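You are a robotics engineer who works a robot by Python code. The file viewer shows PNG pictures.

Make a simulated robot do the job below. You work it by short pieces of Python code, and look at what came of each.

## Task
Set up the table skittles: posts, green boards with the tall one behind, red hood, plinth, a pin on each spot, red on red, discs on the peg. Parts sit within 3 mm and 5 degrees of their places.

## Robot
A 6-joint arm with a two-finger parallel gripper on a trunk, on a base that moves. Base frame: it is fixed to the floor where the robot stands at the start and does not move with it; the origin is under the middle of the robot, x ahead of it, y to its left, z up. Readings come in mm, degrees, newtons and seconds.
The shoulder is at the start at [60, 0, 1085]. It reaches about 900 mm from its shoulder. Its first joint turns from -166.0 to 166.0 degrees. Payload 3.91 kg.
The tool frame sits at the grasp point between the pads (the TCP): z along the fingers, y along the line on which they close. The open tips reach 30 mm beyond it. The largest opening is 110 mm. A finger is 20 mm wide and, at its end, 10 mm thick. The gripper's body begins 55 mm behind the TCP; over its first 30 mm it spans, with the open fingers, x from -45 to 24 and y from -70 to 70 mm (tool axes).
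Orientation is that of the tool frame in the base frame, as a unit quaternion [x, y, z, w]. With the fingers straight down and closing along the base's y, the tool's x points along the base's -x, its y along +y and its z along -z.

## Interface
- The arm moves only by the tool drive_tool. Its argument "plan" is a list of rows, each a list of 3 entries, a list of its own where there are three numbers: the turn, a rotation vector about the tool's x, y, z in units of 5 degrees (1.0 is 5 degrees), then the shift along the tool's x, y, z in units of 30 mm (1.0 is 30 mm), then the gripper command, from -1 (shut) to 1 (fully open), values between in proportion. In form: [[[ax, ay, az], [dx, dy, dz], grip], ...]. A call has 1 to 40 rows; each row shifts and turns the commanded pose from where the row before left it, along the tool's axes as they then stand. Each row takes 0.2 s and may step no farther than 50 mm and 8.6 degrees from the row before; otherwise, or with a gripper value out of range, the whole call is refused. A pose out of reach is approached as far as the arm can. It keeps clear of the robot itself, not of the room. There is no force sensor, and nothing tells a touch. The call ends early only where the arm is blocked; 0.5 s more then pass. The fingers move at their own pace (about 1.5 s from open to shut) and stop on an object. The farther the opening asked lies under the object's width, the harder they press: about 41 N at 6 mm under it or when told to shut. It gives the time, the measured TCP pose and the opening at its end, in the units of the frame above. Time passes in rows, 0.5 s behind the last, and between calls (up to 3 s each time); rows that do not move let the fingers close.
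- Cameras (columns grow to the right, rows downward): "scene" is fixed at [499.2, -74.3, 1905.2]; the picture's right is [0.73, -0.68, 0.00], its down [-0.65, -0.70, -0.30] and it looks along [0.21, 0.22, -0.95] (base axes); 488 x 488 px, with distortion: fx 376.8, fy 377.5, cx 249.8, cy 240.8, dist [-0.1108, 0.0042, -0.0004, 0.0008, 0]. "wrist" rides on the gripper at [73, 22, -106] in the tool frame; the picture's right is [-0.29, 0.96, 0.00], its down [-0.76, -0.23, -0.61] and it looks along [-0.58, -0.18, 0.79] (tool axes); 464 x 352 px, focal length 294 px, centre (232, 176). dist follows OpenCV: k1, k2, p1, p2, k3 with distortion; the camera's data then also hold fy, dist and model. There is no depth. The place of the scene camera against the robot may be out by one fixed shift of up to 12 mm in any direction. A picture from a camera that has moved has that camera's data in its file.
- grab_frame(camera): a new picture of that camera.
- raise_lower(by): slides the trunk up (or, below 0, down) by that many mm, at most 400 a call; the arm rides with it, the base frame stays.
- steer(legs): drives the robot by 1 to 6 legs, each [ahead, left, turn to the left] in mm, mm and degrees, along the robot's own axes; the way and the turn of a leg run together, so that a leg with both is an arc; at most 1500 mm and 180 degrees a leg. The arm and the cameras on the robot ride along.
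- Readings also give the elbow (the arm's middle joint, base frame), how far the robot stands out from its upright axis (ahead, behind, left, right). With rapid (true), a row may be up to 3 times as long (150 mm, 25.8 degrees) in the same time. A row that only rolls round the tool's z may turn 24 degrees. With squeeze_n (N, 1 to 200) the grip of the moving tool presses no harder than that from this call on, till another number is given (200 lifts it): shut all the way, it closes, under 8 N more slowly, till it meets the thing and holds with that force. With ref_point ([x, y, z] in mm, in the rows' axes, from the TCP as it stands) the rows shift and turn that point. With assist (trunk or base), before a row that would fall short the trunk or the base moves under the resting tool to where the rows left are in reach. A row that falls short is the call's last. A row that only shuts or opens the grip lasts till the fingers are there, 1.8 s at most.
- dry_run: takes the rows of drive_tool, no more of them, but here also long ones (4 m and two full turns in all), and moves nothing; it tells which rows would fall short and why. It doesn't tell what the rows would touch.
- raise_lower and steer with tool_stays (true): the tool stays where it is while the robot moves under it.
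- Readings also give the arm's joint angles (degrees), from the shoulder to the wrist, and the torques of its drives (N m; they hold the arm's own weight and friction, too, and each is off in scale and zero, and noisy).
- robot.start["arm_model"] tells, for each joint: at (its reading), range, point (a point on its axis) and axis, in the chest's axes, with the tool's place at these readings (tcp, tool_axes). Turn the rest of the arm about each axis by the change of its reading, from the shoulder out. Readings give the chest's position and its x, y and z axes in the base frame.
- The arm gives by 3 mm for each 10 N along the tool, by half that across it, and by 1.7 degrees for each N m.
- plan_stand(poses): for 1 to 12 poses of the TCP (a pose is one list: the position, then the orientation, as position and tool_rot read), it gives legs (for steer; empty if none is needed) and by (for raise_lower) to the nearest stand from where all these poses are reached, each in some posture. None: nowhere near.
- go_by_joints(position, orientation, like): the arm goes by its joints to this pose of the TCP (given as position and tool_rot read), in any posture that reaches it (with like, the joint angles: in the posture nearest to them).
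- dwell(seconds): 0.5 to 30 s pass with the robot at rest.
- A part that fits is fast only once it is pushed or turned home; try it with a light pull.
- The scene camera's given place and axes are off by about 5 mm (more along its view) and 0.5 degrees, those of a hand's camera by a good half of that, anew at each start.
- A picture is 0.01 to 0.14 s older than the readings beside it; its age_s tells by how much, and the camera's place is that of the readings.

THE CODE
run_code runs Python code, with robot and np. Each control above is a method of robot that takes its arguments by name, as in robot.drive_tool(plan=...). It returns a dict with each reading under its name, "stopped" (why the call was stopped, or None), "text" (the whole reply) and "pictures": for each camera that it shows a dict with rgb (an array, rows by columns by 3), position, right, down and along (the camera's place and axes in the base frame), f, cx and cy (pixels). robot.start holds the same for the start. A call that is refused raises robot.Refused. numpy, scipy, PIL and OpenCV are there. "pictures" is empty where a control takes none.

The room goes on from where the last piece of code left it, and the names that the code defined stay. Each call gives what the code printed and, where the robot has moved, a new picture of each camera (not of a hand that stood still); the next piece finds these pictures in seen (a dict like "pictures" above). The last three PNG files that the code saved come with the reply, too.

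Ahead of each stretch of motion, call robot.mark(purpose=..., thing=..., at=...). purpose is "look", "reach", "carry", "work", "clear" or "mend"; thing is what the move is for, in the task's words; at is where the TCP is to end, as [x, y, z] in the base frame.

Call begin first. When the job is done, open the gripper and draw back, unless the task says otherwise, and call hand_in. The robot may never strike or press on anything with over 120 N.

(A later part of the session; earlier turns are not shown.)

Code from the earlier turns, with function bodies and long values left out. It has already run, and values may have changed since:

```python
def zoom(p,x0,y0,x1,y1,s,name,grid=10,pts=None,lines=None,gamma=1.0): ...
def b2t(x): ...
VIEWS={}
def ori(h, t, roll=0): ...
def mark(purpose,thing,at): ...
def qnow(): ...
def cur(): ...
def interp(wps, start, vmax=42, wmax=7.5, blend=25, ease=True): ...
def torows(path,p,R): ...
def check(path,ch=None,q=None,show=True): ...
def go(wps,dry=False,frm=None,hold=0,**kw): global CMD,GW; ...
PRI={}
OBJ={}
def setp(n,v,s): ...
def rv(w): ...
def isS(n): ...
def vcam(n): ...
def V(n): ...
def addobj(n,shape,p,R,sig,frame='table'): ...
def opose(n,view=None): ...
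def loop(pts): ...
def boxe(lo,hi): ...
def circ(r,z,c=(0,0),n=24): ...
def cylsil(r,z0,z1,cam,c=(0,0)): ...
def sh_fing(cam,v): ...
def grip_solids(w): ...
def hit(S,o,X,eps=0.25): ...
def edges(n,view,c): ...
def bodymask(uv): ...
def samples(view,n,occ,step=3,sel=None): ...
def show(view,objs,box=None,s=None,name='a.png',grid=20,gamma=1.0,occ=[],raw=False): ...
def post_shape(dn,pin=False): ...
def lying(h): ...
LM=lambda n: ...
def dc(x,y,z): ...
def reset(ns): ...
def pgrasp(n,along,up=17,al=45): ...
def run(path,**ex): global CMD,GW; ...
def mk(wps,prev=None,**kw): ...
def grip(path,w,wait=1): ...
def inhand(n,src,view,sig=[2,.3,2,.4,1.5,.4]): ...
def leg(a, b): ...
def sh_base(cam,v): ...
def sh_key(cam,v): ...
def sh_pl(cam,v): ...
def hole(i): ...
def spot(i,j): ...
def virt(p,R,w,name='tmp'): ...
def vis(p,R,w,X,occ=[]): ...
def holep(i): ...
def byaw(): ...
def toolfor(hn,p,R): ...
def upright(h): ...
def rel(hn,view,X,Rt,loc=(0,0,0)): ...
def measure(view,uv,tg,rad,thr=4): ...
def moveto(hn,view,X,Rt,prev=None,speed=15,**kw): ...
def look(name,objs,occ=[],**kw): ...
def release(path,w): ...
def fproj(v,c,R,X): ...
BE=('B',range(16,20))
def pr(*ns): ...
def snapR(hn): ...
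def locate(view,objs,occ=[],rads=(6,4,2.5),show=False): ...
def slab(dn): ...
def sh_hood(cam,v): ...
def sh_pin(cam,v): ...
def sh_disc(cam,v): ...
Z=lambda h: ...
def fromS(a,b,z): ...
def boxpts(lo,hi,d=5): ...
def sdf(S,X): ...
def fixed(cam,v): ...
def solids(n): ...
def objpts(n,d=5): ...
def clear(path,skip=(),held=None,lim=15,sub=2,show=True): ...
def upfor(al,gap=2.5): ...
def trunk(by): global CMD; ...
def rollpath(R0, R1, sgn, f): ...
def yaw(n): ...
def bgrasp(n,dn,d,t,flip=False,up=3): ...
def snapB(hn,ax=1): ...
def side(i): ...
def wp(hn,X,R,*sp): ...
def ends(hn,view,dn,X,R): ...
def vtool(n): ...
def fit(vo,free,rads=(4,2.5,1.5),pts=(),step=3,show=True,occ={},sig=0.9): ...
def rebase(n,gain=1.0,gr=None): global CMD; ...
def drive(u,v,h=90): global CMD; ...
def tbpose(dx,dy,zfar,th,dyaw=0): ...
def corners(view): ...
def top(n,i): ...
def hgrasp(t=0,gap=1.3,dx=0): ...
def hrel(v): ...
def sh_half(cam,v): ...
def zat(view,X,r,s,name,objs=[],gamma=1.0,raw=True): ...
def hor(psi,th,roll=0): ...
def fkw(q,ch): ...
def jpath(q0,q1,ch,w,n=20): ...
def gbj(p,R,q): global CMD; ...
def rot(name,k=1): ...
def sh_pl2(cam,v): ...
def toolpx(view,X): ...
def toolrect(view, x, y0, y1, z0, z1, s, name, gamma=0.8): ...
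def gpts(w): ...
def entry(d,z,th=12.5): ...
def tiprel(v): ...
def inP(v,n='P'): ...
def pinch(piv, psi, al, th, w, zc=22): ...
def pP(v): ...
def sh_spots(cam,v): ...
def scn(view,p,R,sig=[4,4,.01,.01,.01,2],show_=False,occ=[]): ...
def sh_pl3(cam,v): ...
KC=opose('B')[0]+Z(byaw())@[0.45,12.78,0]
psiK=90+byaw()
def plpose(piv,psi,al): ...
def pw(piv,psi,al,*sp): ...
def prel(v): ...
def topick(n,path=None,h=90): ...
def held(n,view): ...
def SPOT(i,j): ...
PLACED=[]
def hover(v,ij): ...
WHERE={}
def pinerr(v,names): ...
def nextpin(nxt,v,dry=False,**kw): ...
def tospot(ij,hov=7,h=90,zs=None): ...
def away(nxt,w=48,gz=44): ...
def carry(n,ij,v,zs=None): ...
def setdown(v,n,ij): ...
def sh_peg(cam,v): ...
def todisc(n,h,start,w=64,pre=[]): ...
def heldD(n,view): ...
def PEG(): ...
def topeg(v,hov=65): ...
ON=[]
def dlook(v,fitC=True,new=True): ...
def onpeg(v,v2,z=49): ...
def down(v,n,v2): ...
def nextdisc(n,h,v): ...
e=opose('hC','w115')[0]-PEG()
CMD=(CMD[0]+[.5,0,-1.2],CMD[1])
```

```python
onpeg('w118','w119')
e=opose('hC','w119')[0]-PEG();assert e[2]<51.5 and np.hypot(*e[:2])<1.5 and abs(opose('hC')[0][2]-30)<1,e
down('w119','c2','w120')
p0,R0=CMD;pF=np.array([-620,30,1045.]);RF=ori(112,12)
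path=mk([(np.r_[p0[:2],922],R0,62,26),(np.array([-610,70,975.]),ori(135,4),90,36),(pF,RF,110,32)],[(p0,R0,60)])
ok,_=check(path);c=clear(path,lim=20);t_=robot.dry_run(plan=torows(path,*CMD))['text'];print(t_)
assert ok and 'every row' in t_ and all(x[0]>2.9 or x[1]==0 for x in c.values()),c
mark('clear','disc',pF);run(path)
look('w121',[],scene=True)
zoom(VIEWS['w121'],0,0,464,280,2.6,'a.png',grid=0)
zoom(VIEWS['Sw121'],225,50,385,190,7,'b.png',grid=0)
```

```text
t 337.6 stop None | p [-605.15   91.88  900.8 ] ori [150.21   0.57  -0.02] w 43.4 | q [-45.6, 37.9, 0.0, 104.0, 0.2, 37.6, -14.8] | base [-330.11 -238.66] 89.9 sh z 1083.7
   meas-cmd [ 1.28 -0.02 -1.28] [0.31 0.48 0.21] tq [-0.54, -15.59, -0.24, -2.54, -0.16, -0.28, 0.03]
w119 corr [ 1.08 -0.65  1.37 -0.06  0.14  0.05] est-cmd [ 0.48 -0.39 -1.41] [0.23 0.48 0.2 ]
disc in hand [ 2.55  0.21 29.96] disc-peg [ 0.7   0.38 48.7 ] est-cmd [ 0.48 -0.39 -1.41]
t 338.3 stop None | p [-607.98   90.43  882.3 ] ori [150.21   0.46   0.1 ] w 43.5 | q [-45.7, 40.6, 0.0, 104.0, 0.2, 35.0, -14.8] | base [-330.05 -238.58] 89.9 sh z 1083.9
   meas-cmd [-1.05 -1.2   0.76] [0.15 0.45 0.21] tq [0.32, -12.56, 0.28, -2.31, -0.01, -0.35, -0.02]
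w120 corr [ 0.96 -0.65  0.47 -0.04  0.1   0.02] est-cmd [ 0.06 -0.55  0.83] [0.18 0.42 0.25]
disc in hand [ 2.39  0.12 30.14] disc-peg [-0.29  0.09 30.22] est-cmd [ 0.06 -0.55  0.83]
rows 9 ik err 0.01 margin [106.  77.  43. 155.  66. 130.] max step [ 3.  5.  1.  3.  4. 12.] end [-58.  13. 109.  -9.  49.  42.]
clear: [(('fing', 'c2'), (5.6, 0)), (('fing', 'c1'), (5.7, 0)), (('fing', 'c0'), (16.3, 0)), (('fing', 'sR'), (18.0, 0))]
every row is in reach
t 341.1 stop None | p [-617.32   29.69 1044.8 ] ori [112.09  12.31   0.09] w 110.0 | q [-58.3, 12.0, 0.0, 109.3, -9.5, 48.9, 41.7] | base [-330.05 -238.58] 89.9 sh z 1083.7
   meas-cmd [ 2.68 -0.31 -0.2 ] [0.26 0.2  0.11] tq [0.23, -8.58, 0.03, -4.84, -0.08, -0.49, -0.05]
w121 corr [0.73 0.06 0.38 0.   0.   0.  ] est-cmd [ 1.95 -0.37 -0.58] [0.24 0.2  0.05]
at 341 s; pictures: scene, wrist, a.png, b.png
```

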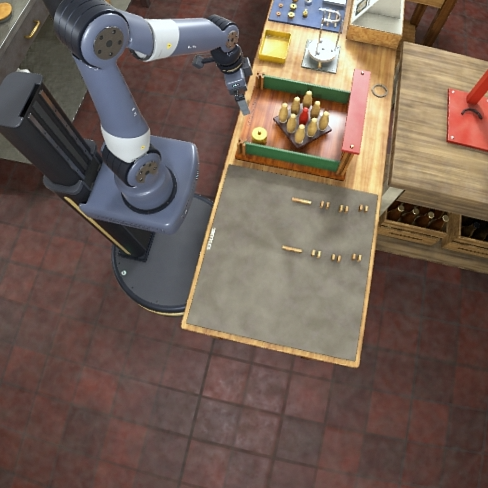

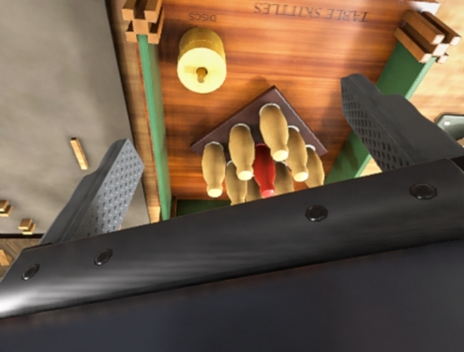

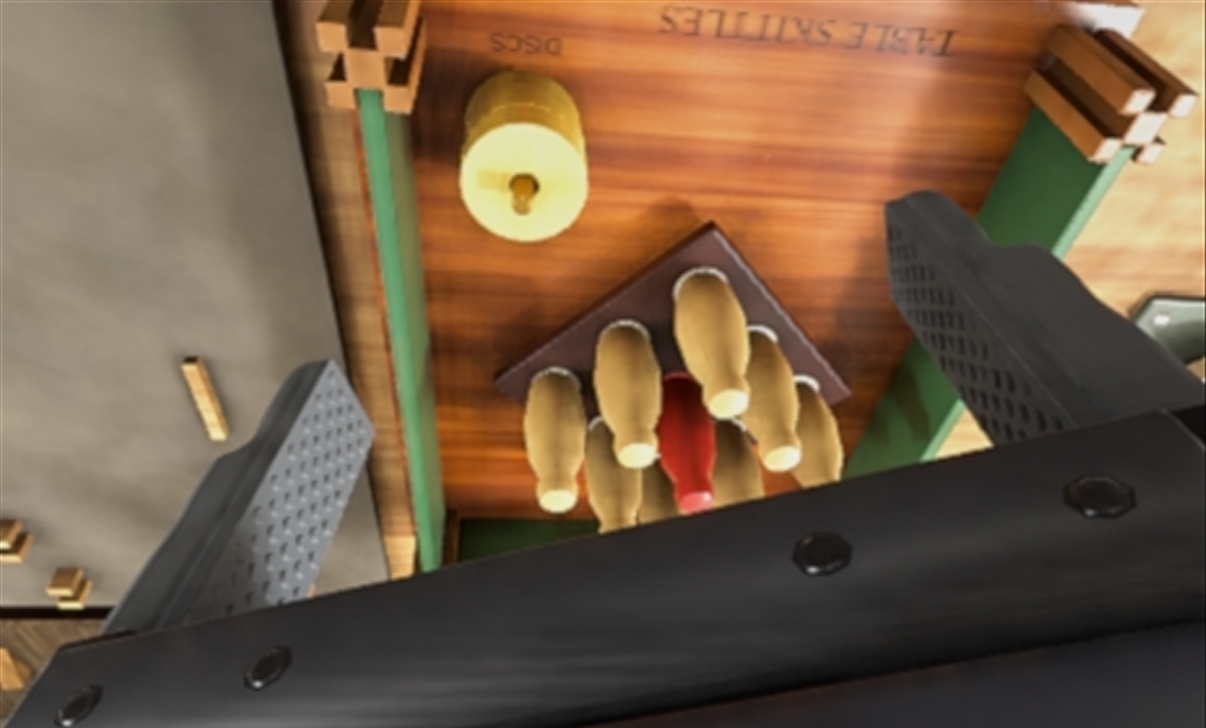

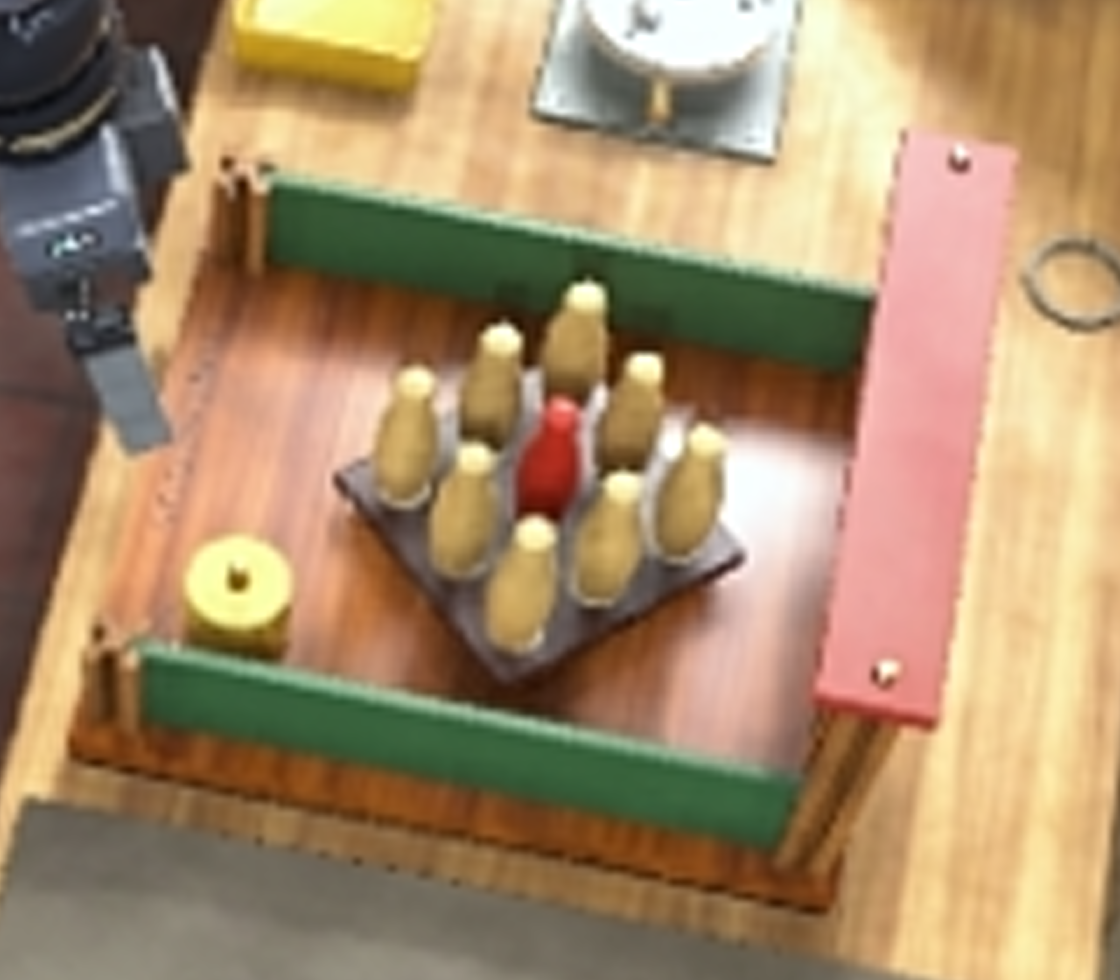

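```python
occ=PLACED+ON+['hood','sB']
locate('w121',[BE,'p0','p1','sR','sL'],occ=occ+['PS'],show=True)
PRI['PS']=(np.zeros(6),np.array([2,2,2,1,1,2.]));fit({'w121':['PS']},['PS'],rads=(2.5,1.5),occ={'w121':occ});print('plinth-key',opose('PS')[0]-KC,yaw('PS')+135-psiK)
for n in PLACED:
    OBJ[n]['p']=SPOT(*WHERE[n]);OBJ[n]['p'][2]=843.7;setp(n,np.zeros(6),np.array([2,2,0,0,0,0.]))
fit({'w121':PLACED,'Sw121':PLACED},PLACED,rads=(3,2,1.5),show=False,occ={'w121':ON})
for n in PLACED: print(n,WHERE[n],'to spot',(opose(n)[0]-SPOT(*WHERE[n]))[:2],' to ideal',(opose(n)[0]-SPOT(*WHERE[n])+opose('PS')[0]-KC)[:2])
setp('c2',np.zeros(6),np.array([1,1,3,0,0,0.]));fit({'w121':['c2']},['c2'],rads=(2.5,1.5),occ={'w121':['G']});print('top disc',opose('c2')[0]-PEG())
show('w121',['B','PS','p0','p1','sR','sL','G']+PLACED+ON,box=[100,0,464,230],s=3.4,name='a.png')
show('Sw121',['p0','p1','p2','p3','sR','sL','sB','hood','PS']+PLACED+ON,box=[225,60,385,190],s=7.5,name='b.png')
A=robot.start['pictures']['scene']['rgb'];zoom(np.hstack([A[0:130,240:410],VIEWS['Sw121']['rgb'][0:130,240:410]]),0,0,340,130,4,'c.png',grid=0)
```

```text
res {'w121': (540, 0.31)}
  v_w121 [ 0.76  0.57 -0.14  0.05  0.05  0.01] +- [0.24 0.2  0.2  0.06 0.05 0.03] 
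res {'w121': (183, 0.27)}
  PS [ 0.39 -0.68  0.32 -0.02  0.05 -0.11] +- [0.33 0.68 0.86 0.44 0.38 0.23] -> p [-689.11  216.42  844.02]
plinth-key [ 0.15 -1.43 22.02] -0.06413104692597926
n0 (0, 2) to spot [-0.74  0.76]  to ideal [-0.59 -0.66]
n1 (-1, 1) to spot [-0.02  0.22]  to ideal [ 0.13 -1.21]
n6 (-2, 0) to spot [-0.06  1.51]  to ideal [0.09 0.08]
n7 (1, 1) to spot [0.4  0.38]  to ideal [ 0.55 -1.05]
nr (0, 0) to spot [0.23 1.26]  to ideal [ 0.38 -0.17]
n3 (-1, -1) to spot [0.36 0.98]  to ideal [ 0.51 -0.45]
n2 (2, 0) to spot [0.4  0.66]  to ideal [ 0.55 -0.76]
n4 (1, -1) to spot [0.55 0.78]  to ideal [ 0.7  -0.65]
n5 (0, -2) to spot [-0.13  0.19]  to ideal [ 0.02 -1.24]
res {'w121': (60, 0.14)}
  c2 [-0.61  0.13  2.18  0.    0.    0.  ] +- [0.18 0.61 1.16 0.   0.   0.  ] -> p [-605.4    89.92  852.64]
top disc [-0.61  0.13 30.64]
at 341 s; pictures: a.png, b.png, c.png
```

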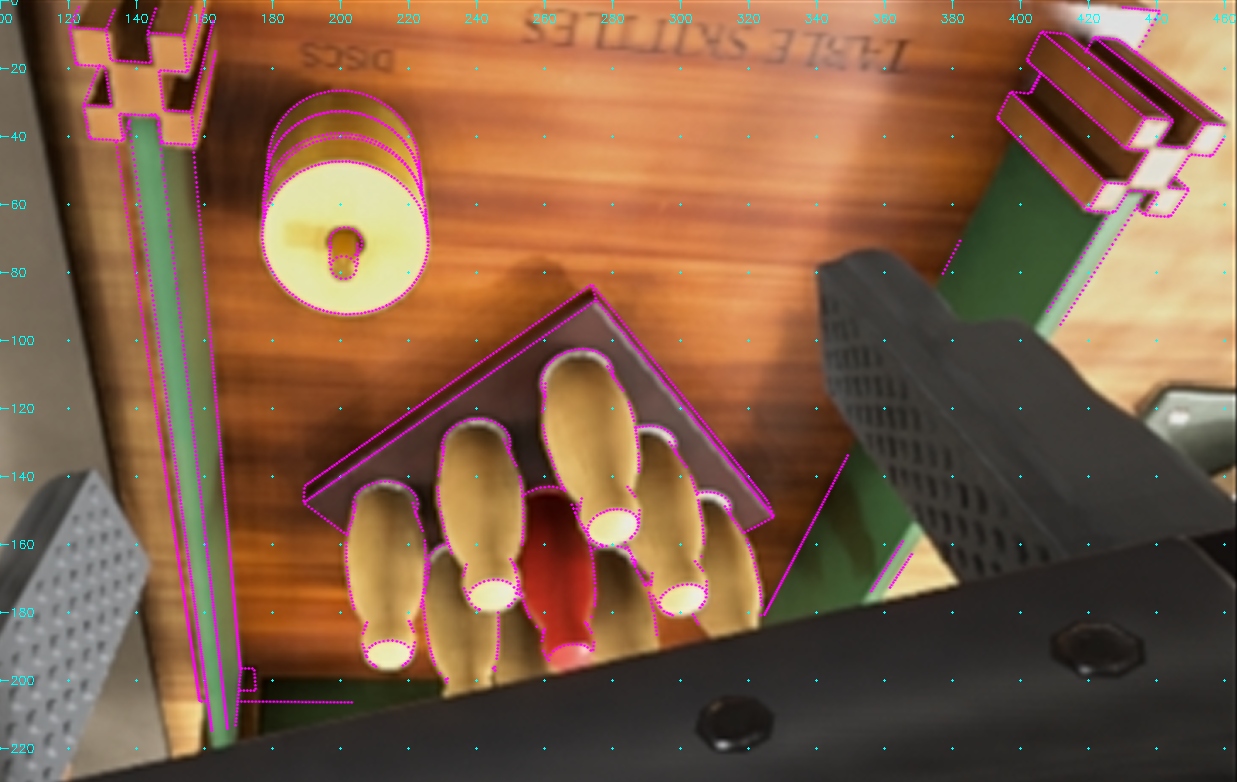

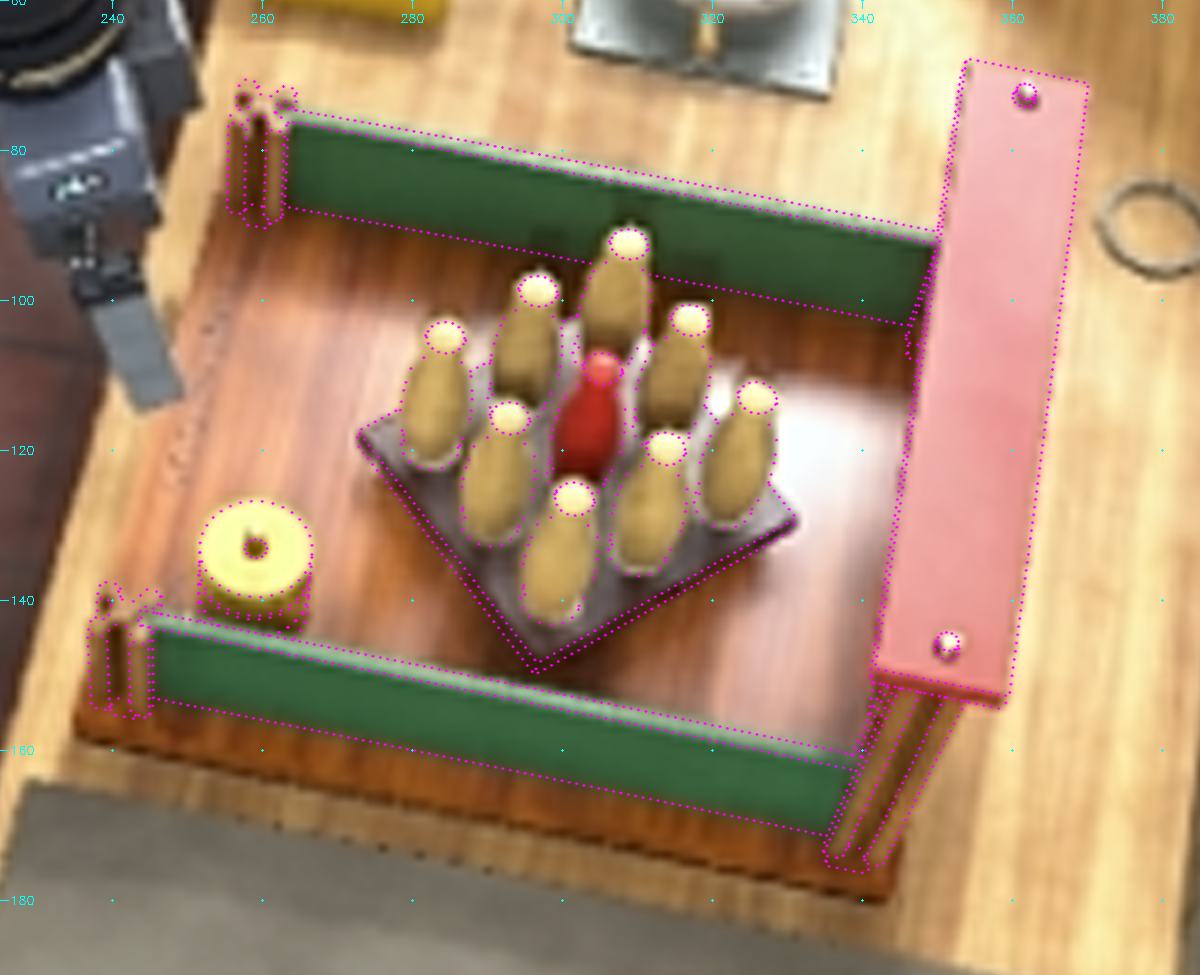

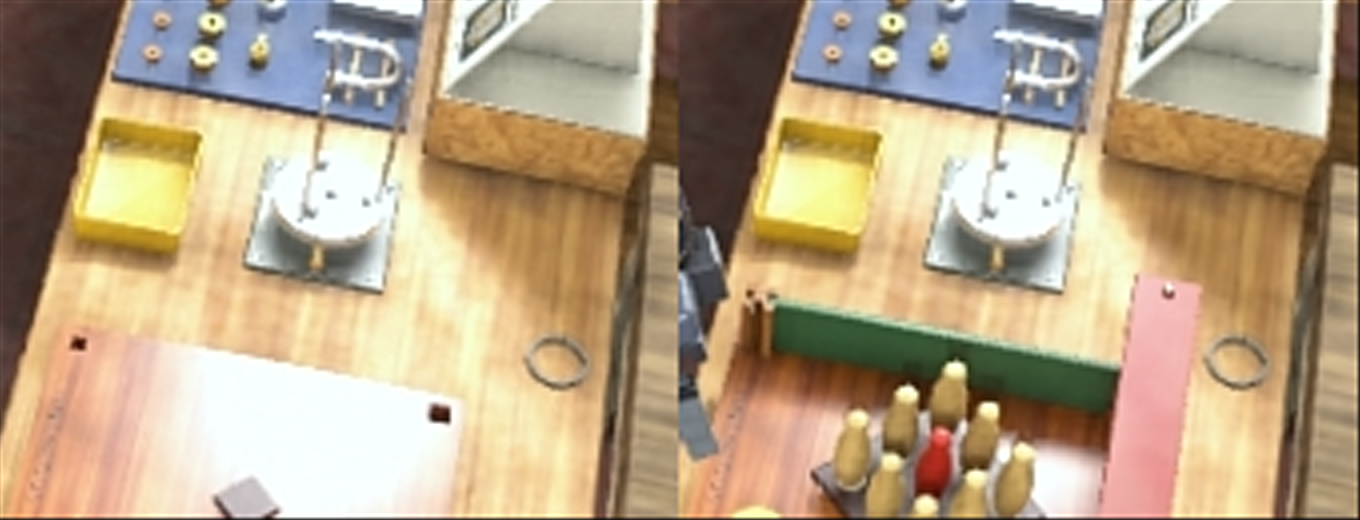

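Request:
hand_in()

```text
Handed in.
```

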